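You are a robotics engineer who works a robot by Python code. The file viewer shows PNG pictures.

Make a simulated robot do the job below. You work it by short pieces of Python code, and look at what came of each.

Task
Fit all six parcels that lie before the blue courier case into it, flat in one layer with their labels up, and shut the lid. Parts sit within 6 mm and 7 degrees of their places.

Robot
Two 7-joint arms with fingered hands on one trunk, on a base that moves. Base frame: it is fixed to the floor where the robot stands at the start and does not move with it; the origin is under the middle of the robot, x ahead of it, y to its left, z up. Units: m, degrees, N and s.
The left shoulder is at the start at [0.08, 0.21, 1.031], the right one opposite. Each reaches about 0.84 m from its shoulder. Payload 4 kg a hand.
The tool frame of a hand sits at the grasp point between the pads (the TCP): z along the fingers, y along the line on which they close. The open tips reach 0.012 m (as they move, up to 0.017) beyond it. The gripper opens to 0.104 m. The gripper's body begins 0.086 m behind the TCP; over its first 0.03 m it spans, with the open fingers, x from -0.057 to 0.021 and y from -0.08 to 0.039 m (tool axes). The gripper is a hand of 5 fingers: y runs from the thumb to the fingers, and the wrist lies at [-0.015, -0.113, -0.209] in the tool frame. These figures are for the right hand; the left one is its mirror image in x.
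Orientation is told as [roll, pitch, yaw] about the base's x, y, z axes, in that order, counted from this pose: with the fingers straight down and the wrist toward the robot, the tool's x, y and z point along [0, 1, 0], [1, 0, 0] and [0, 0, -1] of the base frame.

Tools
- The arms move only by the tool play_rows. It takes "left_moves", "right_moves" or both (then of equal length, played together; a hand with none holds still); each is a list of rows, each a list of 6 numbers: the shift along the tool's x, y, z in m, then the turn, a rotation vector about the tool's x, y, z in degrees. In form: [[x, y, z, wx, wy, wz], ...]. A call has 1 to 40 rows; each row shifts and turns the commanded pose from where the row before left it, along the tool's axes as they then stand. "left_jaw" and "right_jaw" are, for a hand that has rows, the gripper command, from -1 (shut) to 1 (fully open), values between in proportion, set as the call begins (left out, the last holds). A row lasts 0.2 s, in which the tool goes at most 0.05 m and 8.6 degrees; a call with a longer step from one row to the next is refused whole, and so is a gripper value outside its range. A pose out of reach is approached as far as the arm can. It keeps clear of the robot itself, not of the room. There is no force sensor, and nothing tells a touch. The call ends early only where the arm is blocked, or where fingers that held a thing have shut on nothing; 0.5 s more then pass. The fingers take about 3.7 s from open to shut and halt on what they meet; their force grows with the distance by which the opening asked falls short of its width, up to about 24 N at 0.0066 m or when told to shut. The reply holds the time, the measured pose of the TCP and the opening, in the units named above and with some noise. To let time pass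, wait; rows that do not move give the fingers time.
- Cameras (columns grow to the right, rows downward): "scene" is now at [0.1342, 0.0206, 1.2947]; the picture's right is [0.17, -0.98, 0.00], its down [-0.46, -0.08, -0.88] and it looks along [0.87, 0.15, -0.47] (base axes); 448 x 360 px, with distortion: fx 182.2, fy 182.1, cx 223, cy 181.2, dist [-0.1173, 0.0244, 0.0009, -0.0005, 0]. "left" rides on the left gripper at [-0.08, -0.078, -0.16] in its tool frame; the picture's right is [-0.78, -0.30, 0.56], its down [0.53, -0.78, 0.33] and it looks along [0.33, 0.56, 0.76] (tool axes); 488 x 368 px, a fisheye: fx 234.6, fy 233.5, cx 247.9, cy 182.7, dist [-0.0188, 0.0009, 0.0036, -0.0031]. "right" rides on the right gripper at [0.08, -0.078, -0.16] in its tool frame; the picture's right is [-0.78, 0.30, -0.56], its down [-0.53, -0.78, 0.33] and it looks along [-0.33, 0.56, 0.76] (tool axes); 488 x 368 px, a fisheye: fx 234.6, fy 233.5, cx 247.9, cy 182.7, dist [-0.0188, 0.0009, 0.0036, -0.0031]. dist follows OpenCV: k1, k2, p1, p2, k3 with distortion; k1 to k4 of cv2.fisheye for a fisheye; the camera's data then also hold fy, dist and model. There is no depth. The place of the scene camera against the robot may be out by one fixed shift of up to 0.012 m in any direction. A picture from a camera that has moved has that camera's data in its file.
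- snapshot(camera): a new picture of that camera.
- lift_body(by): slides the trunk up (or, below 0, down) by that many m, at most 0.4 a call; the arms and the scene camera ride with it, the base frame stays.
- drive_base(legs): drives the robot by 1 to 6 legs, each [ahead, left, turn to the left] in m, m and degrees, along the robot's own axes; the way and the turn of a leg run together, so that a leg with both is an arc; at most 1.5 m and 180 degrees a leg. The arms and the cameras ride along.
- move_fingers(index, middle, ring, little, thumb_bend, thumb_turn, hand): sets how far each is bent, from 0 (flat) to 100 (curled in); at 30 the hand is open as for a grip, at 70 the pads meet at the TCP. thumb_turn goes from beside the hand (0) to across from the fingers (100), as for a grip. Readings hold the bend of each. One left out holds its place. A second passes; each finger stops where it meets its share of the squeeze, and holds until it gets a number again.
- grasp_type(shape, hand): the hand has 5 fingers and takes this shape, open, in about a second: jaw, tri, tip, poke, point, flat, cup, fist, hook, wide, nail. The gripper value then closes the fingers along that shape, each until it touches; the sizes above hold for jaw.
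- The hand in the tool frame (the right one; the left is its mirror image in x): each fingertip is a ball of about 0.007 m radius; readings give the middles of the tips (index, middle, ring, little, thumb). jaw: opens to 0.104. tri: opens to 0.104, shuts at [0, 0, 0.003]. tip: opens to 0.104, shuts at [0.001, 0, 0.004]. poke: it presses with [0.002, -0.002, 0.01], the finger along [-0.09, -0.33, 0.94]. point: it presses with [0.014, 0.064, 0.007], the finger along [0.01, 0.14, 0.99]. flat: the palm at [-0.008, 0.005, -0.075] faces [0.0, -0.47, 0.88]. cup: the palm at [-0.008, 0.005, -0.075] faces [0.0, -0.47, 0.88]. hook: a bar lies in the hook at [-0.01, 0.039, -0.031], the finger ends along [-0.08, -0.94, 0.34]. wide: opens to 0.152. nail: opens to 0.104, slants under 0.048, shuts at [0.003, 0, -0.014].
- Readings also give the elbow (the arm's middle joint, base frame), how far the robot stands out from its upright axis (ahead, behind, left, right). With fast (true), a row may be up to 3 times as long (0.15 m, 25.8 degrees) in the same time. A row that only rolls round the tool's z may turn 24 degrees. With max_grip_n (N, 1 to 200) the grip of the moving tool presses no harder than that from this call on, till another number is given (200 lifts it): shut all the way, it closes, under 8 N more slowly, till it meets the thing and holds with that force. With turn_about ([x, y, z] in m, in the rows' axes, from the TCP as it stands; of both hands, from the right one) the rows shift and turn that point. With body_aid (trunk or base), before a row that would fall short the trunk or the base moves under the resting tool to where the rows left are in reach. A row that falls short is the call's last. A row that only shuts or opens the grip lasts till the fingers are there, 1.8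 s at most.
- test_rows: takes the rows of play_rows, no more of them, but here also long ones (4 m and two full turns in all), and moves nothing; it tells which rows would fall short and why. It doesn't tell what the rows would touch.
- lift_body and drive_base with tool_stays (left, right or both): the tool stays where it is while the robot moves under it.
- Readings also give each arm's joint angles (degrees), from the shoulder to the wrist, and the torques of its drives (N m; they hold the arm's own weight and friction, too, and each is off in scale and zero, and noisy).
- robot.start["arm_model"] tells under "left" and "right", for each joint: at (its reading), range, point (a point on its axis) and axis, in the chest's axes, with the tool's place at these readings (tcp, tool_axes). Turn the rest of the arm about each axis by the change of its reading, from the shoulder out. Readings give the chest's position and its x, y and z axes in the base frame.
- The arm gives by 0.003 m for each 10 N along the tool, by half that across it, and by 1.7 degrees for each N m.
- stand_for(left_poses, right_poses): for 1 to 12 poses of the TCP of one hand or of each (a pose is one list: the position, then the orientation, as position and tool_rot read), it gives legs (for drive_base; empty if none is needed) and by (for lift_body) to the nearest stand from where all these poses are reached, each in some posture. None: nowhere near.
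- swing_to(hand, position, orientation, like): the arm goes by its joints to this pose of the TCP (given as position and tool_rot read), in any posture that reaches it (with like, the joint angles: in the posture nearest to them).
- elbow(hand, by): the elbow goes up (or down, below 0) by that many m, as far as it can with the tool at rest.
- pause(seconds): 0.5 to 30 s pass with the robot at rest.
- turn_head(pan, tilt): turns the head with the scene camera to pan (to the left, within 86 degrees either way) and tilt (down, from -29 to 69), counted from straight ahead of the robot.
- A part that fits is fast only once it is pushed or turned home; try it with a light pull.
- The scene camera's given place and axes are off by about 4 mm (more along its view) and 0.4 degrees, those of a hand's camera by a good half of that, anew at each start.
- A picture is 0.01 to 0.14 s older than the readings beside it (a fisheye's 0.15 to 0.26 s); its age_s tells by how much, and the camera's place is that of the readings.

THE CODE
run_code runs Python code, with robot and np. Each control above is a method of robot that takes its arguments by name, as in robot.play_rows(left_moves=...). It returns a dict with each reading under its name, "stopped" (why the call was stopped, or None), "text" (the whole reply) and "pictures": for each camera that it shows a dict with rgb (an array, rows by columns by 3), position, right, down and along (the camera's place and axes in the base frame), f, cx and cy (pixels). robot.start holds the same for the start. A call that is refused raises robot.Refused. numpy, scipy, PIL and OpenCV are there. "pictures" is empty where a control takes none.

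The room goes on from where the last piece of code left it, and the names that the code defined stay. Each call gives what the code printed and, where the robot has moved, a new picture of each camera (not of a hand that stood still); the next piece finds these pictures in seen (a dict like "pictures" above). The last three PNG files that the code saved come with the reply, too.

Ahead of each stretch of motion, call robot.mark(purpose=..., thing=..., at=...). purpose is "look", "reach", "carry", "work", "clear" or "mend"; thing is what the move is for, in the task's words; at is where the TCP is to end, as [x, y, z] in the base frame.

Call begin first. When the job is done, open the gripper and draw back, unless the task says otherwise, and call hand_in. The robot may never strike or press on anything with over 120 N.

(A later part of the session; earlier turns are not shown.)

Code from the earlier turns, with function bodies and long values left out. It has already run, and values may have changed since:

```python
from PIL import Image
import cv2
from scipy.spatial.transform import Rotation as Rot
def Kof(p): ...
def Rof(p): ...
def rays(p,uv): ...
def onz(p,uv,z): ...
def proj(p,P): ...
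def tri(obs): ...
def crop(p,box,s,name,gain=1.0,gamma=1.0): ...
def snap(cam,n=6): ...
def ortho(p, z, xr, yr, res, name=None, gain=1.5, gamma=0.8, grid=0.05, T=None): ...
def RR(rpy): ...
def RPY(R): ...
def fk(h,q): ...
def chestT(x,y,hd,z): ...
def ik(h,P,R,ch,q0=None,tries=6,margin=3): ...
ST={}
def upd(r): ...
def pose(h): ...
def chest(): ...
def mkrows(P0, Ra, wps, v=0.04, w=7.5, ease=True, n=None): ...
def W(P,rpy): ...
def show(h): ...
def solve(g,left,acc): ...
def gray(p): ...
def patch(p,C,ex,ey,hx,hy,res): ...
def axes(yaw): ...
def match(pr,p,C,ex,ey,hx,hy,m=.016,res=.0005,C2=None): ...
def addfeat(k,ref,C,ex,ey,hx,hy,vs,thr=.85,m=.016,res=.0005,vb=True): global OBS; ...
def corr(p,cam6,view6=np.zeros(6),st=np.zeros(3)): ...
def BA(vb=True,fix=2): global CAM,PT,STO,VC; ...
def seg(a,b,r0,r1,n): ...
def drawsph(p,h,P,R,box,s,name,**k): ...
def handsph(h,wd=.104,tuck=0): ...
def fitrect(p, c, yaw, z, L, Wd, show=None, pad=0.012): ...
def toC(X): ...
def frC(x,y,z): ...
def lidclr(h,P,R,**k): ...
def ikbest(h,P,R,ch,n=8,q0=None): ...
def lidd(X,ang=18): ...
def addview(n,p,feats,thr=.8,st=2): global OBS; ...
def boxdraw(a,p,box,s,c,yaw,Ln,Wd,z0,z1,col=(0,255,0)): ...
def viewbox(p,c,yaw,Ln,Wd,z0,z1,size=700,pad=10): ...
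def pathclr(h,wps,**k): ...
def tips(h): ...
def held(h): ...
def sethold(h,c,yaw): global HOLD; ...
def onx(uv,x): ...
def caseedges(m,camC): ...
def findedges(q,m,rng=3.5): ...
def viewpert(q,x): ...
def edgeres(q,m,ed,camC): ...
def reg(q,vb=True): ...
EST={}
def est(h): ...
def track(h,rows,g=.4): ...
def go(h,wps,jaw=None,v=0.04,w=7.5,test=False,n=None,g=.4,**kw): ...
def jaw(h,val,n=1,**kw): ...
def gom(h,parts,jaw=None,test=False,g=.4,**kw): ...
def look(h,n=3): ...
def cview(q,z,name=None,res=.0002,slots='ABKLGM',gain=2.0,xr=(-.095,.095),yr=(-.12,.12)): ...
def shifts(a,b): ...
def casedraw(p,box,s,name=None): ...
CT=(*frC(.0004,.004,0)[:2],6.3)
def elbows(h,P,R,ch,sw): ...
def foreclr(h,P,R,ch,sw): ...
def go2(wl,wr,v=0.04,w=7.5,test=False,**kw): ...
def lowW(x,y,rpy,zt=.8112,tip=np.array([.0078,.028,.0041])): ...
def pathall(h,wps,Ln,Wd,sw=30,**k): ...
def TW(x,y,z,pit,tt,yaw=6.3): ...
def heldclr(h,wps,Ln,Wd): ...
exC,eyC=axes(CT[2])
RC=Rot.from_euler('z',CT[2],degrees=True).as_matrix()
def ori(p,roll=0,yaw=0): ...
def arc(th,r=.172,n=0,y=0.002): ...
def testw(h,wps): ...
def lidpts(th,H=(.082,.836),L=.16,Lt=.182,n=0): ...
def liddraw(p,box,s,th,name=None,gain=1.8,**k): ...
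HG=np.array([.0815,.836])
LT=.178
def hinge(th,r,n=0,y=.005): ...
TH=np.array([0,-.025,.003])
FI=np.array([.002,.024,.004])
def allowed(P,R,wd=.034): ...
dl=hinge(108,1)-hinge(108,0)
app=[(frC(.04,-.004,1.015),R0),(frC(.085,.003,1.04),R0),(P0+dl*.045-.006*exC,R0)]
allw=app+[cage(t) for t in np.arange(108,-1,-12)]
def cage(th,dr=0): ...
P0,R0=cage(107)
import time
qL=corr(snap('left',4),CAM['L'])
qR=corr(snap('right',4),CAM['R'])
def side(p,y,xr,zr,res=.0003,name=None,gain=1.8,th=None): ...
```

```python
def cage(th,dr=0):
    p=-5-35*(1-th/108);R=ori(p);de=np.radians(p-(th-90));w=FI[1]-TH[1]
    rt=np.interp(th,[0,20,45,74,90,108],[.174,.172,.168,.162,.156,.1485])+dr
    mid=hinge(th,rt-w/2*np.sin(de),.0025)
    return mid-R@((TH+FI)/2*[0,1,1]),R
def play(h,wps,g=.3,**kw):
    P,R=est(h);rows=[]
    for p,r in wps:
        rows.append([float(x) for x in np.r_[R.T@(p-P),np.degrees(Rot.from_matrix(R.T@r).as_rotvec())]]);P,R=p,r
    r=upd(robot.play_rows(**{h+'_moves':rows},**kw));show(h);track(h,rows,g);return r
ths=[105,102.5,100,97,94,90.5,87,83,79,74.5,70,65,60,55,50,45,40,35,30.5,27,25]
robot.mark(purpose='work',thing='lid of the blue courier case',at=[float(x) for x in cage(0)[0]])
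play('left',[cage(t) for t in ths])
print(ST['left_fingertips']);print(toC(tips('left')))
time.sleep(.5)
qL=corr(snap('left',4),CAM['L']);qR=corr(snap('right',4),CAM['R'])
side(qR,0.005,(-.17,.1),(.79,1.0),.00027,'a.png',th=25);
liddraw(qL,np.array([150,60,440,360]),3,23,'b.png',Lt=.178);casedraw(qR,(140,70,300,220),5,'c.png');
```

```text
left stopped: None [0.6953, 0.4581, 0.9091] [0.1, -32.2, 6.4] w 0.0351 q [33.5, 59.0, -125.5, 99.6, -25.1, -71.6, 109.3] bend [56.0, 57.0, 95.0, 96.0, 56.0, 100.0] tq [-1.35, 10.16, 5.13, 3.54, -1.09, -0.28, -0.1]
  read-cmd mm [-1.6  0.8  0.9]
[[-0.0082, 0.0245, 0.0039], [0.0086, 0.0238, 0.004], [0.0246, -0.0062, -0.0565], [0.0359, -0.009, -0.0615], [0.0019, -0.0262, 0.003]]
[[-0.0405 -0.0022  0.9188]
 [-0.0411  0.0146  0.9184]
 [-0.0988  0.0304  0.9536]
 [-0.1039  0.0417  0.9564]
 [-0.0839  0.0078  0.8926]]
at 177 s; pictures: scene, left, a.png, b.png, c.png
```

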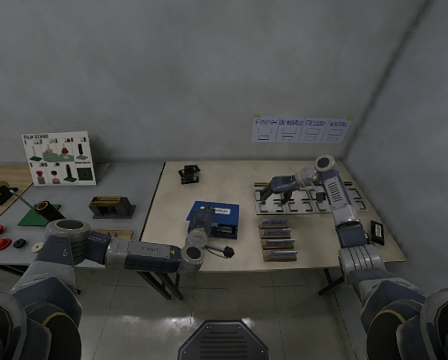

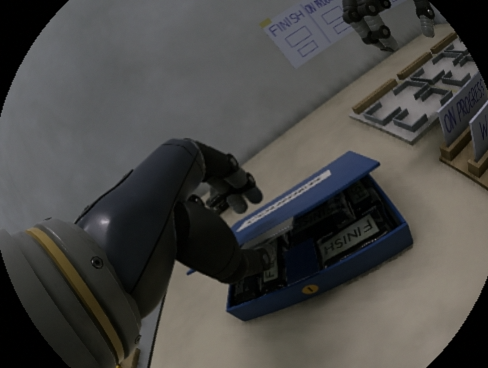

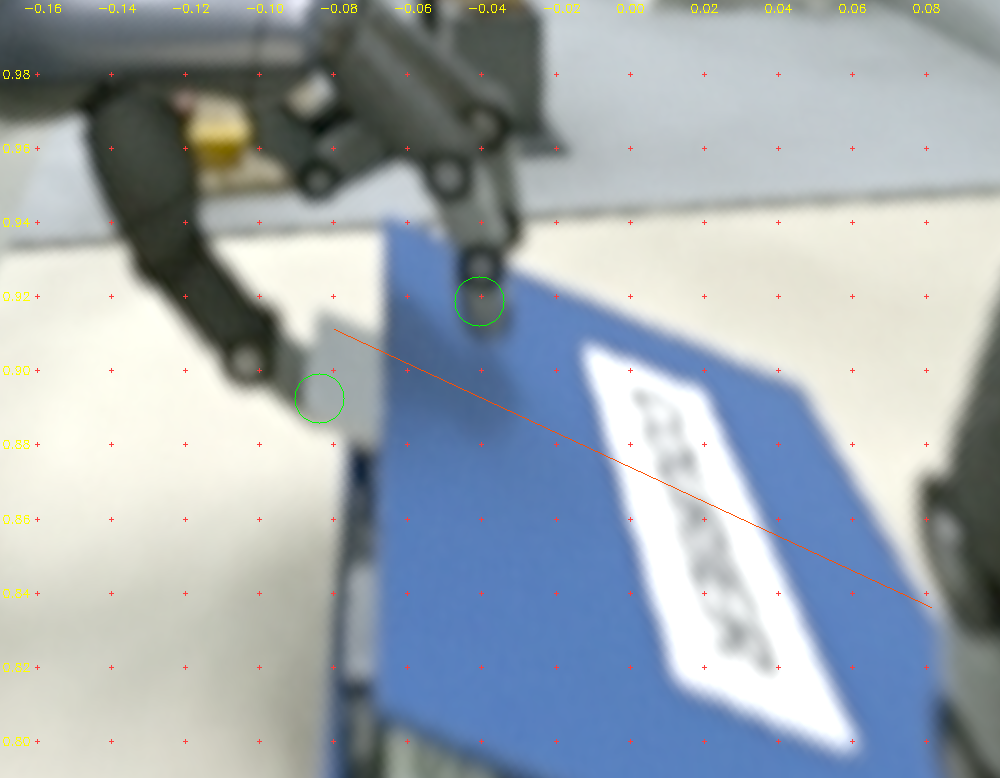

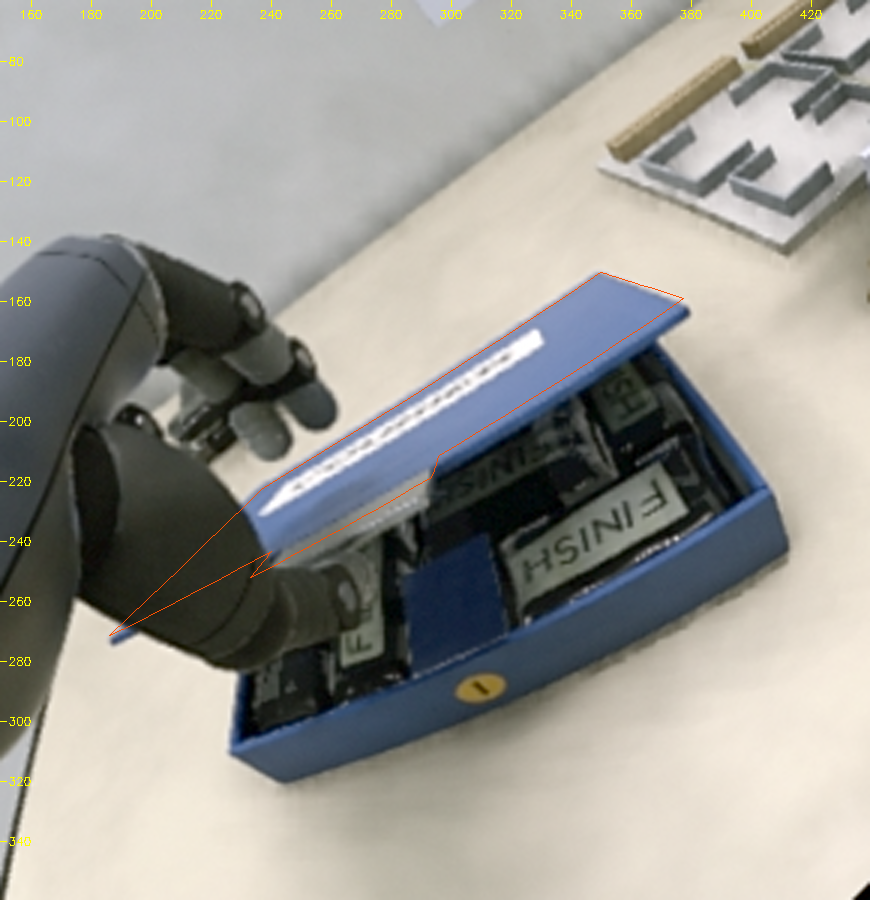

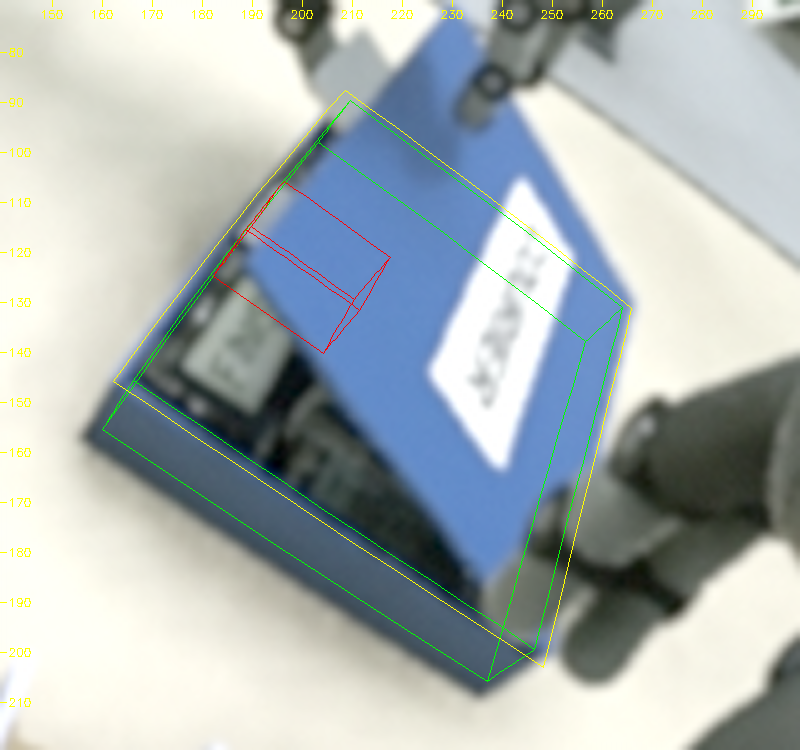

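```python
ths=[23,19.5,16,12.5,9.5,7,5,3.3,1.8,0.5]
play('left',[cage(t,0.0005) for t in ths])
print(ST['left_fingertips']);print(toC(tips('left')))
time.sleep(.5)
qL=corr(snap('left',6),CAM['L']);qR=corr(snap('right',6),CAM['R'])
side(qR,0.005,(-.17,.1),(.75,.96),.00027,'a.png',th=0);
crop(qL,(200,120,440,320),5,'b.png',1.9,.65);casedraw(qR,(140,70,300,220),5,'c.png');
```

```text
left stopped: None [0.6821, 0.4559, 0.843] [-0.1, -39.6, 6.3] w 0.0339 q [31.8, 48.8, -134.0, 85.0, -43.3, -74.3, 123.4] bend [56.0, 57.0, 95.0, 96.0, 57.0, 100.0] tq [-1.11, 8.84, 4.3, 3.46, -1.19, -0.76, -0.13]
  read-cmd mm [-0.6  0.2  0.1]
[[-0.0082, 0.0245, 0.0039], [0.0086, 0.0238, 0.004], [0.0246, -0.0062, -0.0565], [0.0359, -0.009, -0.0615], [0.0005, -0.0249, 0.0028]]
[[-0.0554 -0.003   0.8556]
 [-0.0558  0.0138  0.8551]
 [-0.1175  0.0299  0.8825]
 [-0.1228  0.0412  0.8846]
 [-0.0941  0.0057  0.825 ]]
at 180 s; pictures: scene, left, a.png, b.png, c.png
```

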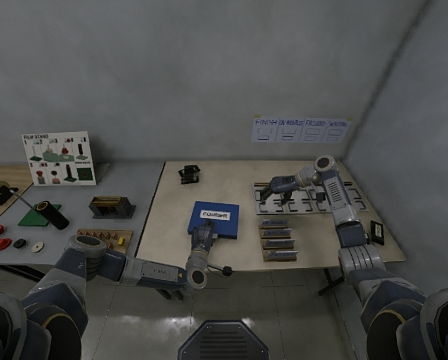

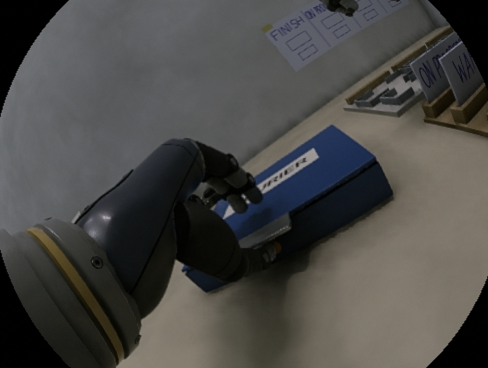

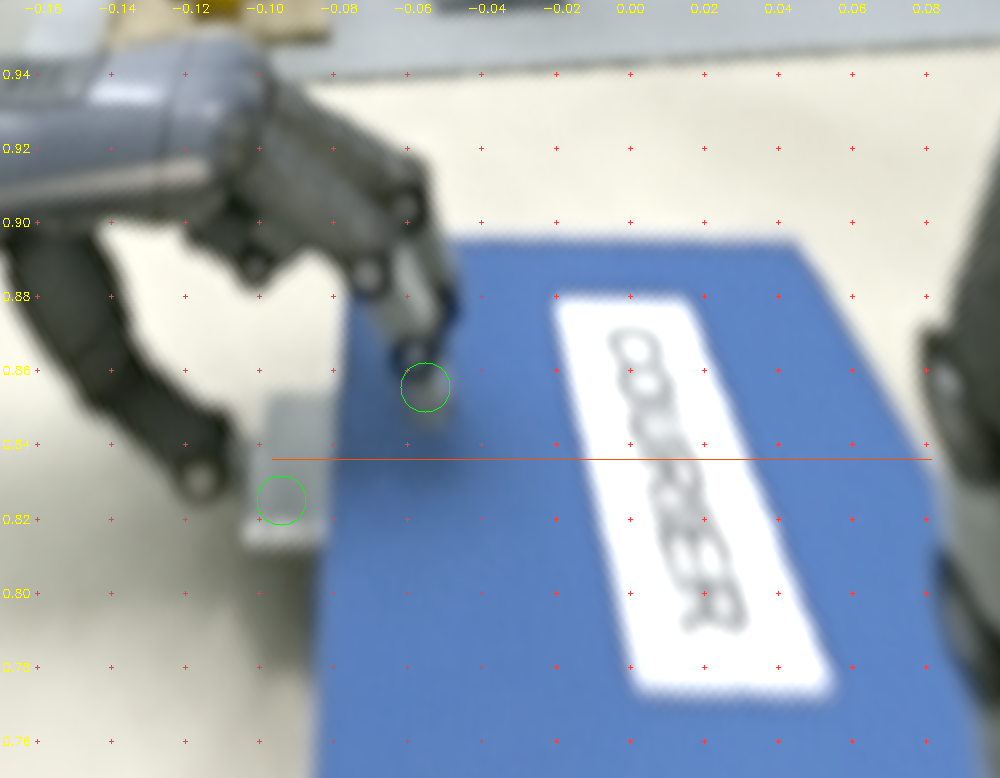

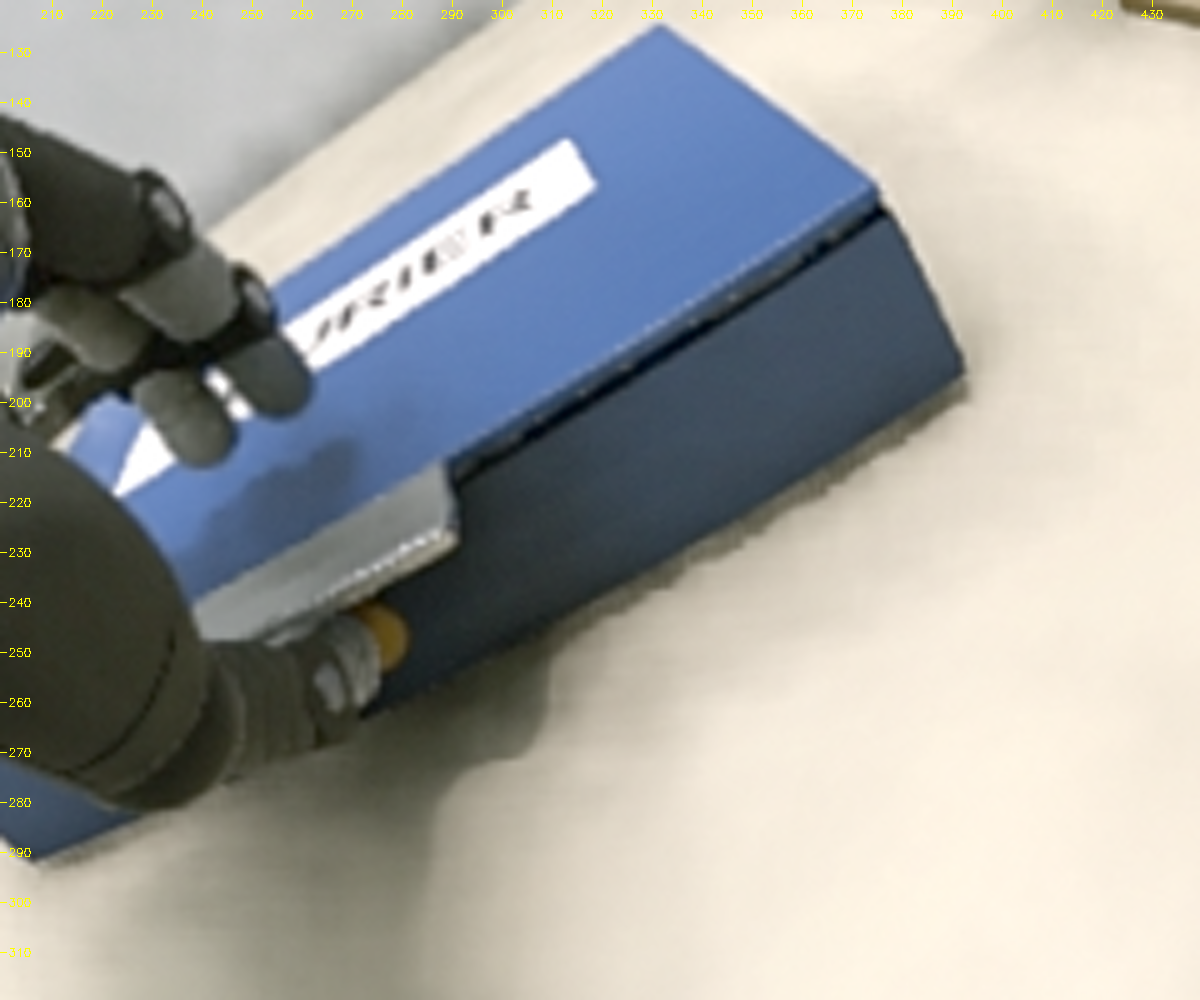

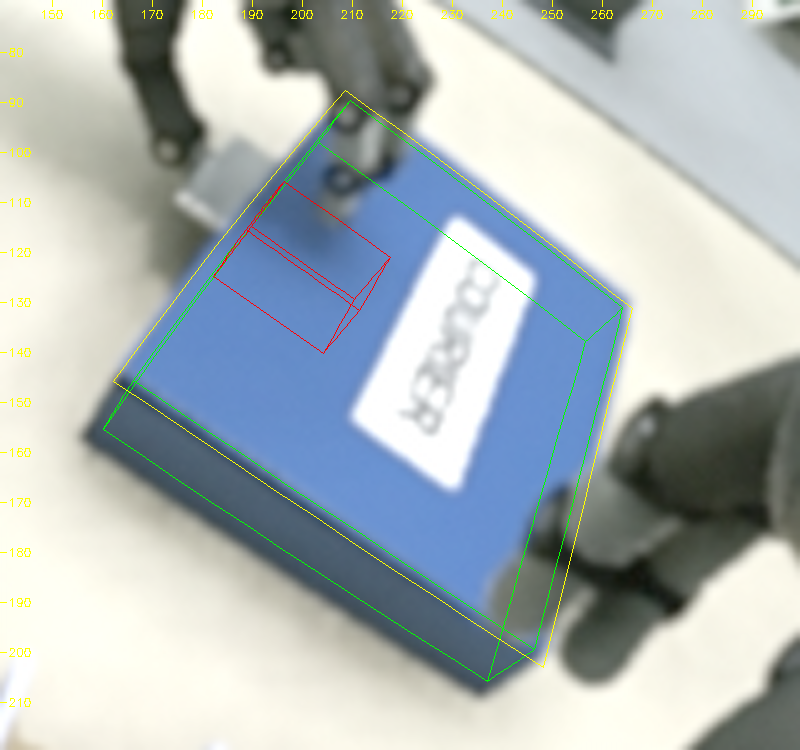

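```python
Pe,Re=est('left')
Pn=Pe+[0,0,-.0085]-0.004*exC
robot.mark(purpose='work',thing='lid of the blue courier case',at=[float(x) for x in Pn])
go('left',[(Pn,Re)],v=.004)
print(ST['left_fingertips']);print(toC(tips('left')))
time.sleep(.6)
qL=corr(snap('left',6),CAM['L']);qR=corr(snap('right',6),CAM['R'])
side(qR,0.005,(-.17,.1),(.75,.96),.00027,'a.png',th=0);
crop(qL,(200,120,440,320),5,'b.png',1.9,.65);casedraw(qR,(140,70,300,220),5,'c.png');
```

```text
left stopped: None [0.6782, 0.4561, 0.8357] [0.0, -39.7, 6.3] w 0.0346 q [31.8, 47.7, -134.7, 83.7, -44.2, -74.5, 124.4] bend [56.0, 57.0, 95.0, 96.0, 56.0, 100.0] tq [-0.95, 9.29, 3.71, 3.73, -0.94, -0.56, -0.1]
  read-cmd mm [-0.4  0.8  1.3]
[[-0.0082, 0.0245, 0.0039], [0.0086, 0.0238, 0.004], [0.0246, -0.0062, -0.0565], [0.0359, -0.009, -0.0615], [0.0, -0.0259, 0.004]]
[[-0.0592 -0.0023  0.8483]
 [-0.0597  0.0145  0.8478]
 [-0.1214  0.0305  0.8752]
 [-0.1268  0.0418  0.8773]
 [-0.098   0.0059  0.8161]]
at 181 s; pictures: scene, left, a.png, b.png, c.png
```

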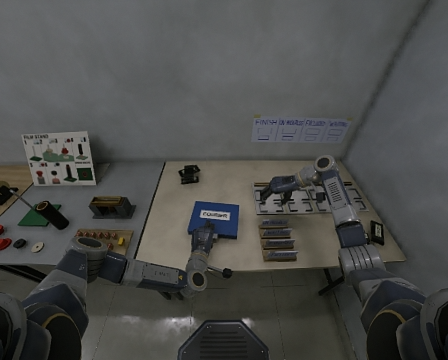

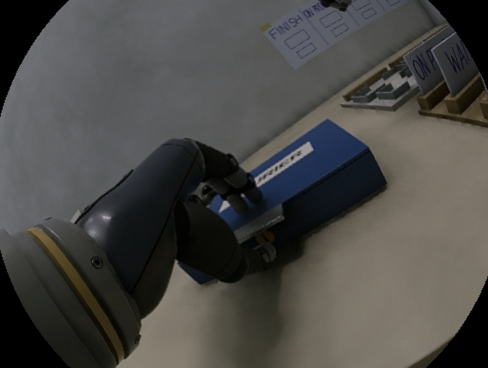

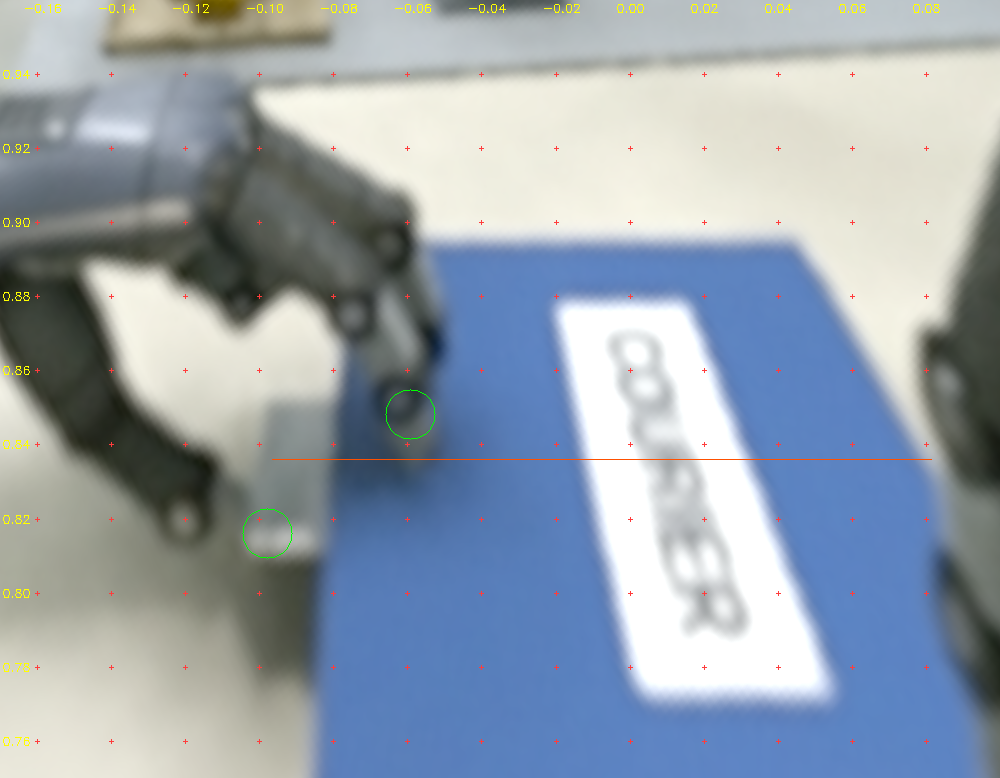

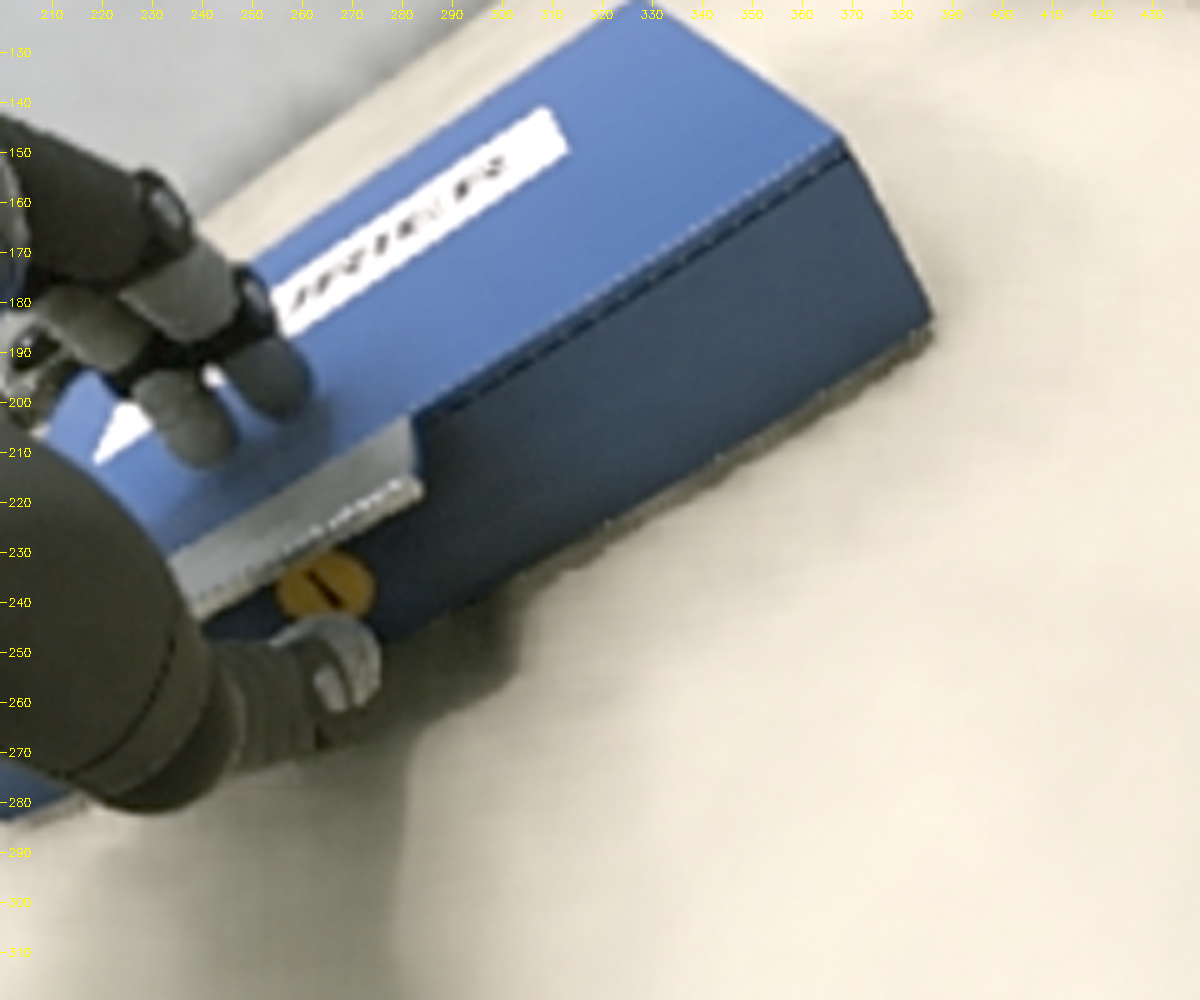

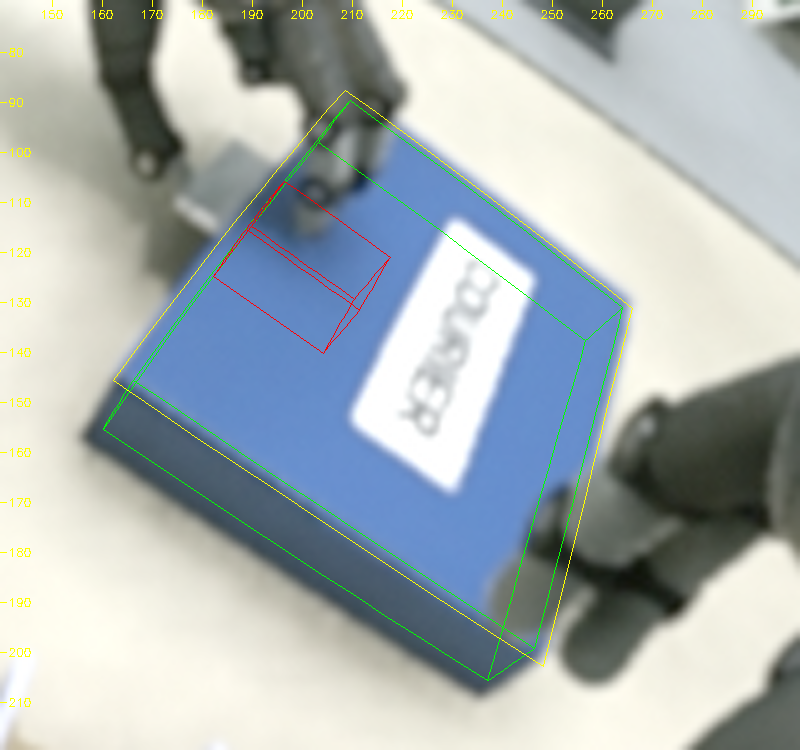

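```python
Pe,Re=est('left')
parts=[([(Pe-0.016*exC+[0,0,.007],Re)],.009,5),([(Pe-0.04*exC+[0,0,.04],ori(-36)),(Pe-0.045*exC+.06*eyC+[0,0,.15],ori(-20))],.03,5)]
t=gom('left',parts,test=True);print(t)
if t.startswith('every'):
    P,R=est('left');rows=[]
    for wps,v,w in parts:
        rows+=mkrows(P,R,wps,v,w,ease=v>.015);P,R=wps[-1]
    robot.mark(purpose='clear',thing='lid of the blue courier case',at=[float(x) for x in P])
    upd(robot.play_rows(left_moves=rows,left_jaw=1,right_moves=[[0]*6]*len(rows),right_jaw=1));show('left');show('right');EST.clear()
    time.sleep(1.0)
    qL=corr(snap('left',6),CAM['L']);qR=corr(snap('right',6),CAM['R']);qS=corr(snap('scene',6),CAM['S'])
    crop(qS,(120,130,420,290),4,'a.png',1.4,.75)
    crop(qL,(220,110,440,330),4,'b.png',1.8,.65);side(qR,-.1046,(-.12,.1),(.78,.88),.0002,'c.png',gain=2.2)
```

```text
every row is in reach
left fingertips at the last pose, as now bent (base frame): [[0.652, 0.505, 0.989], [0.65, 0.522, 0.989], [0.598, 0.533, 1.034], [0.594, 0.543, 1.04], [0.604, 0.508, 0.972]]
left stopped: None [0.6273, 0.5114, 0.9836] [-0.2, -20.1, 6.3] w 0.0972 q [48.5, 77.6, -122.3, 124.6, -0.7, -70.2, 99.3] bend [30.0, 30.0, 95.0, 96.0, 35.0, 97.0] tq [-1.31, 9.2, 4.81, 2.49, -0.93, -0.17, -0.12]
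right stopped: None [0.7981, 0.2334, 0.9493] [0.0, -10.2, 96.0] w 0.097 q [33.1, 49.5, -37.2, 57.0, 74.7, -92.3, -80.3] bend [31.0, 30.0, 95.0, 96.0, 35.0, 97.0] tq [0.37, 19.52, 2.02, 5.19, 1.13, 0.3, -0.06]
at 192 s; pictures: scene, right, left, a.png, b.png, c.png
```

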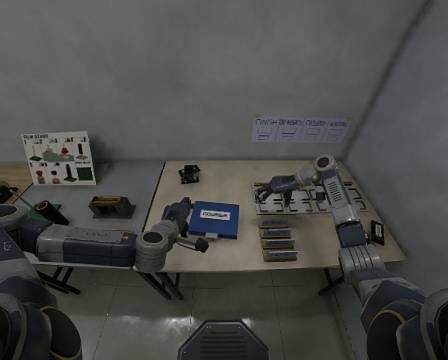

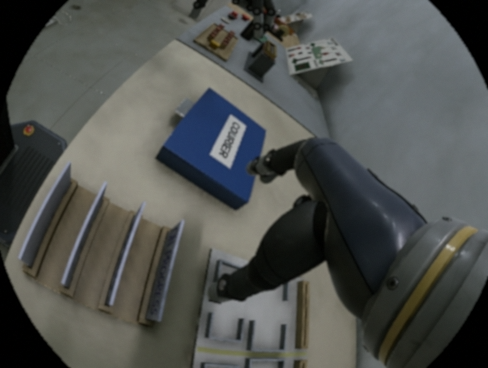

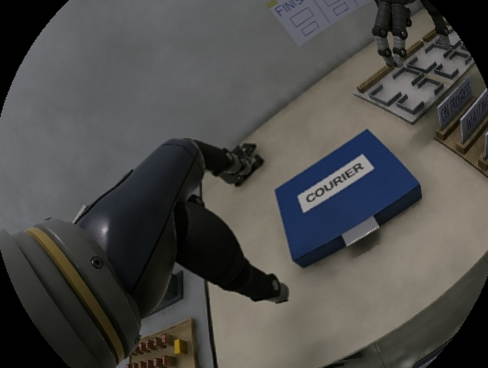

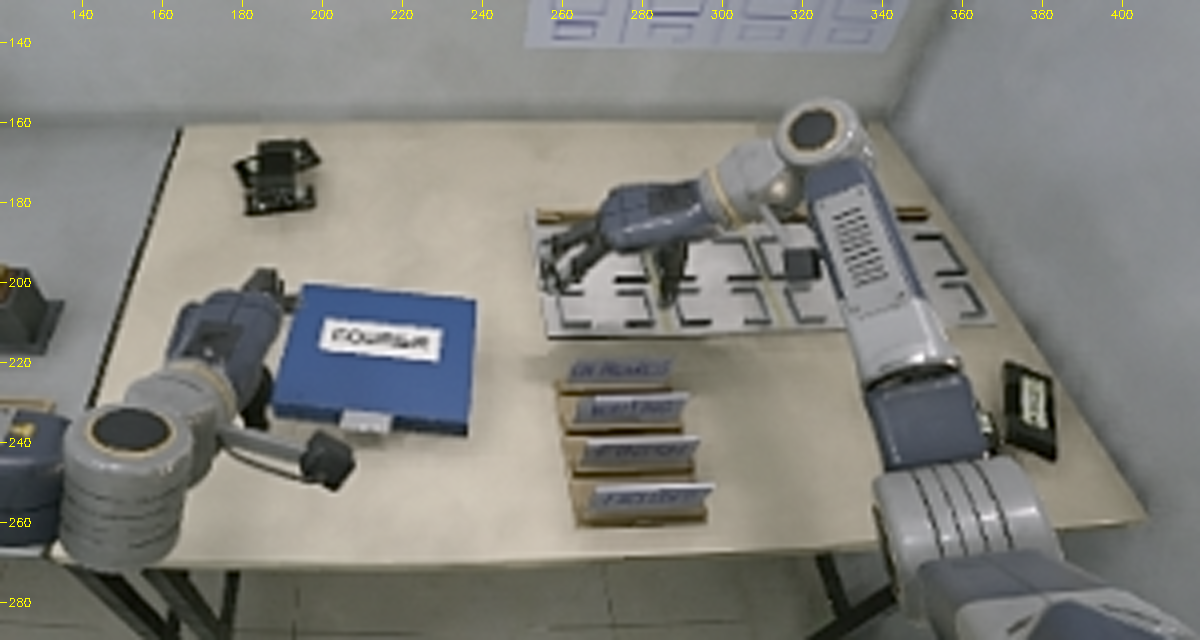

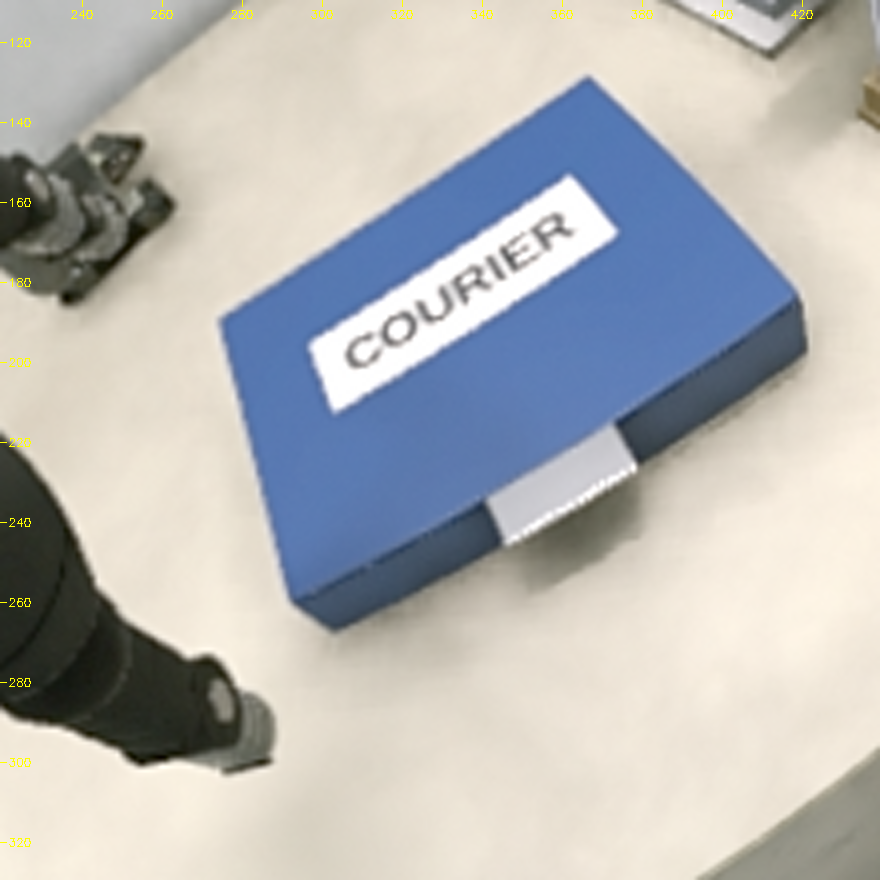

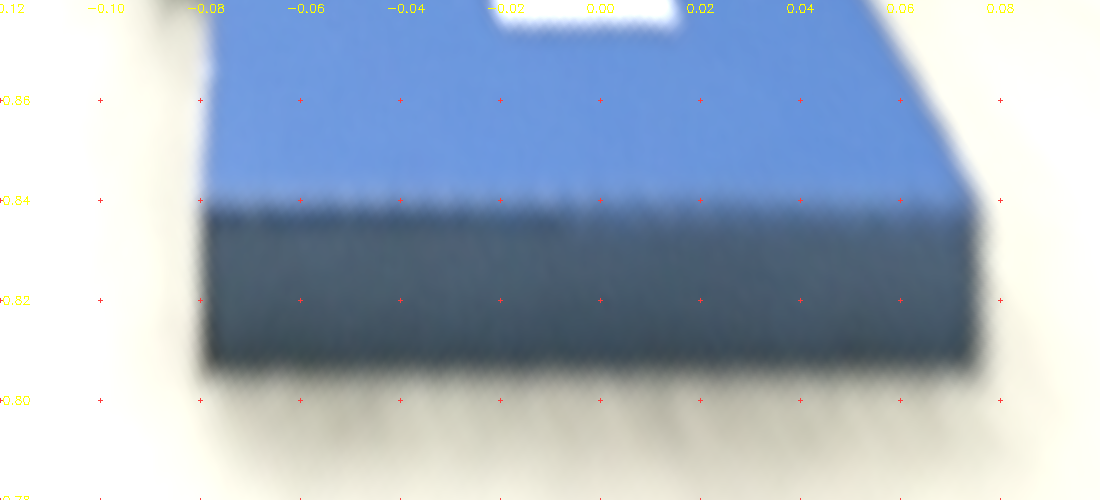

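Request:
hand_in()

```text
Handed in.
```

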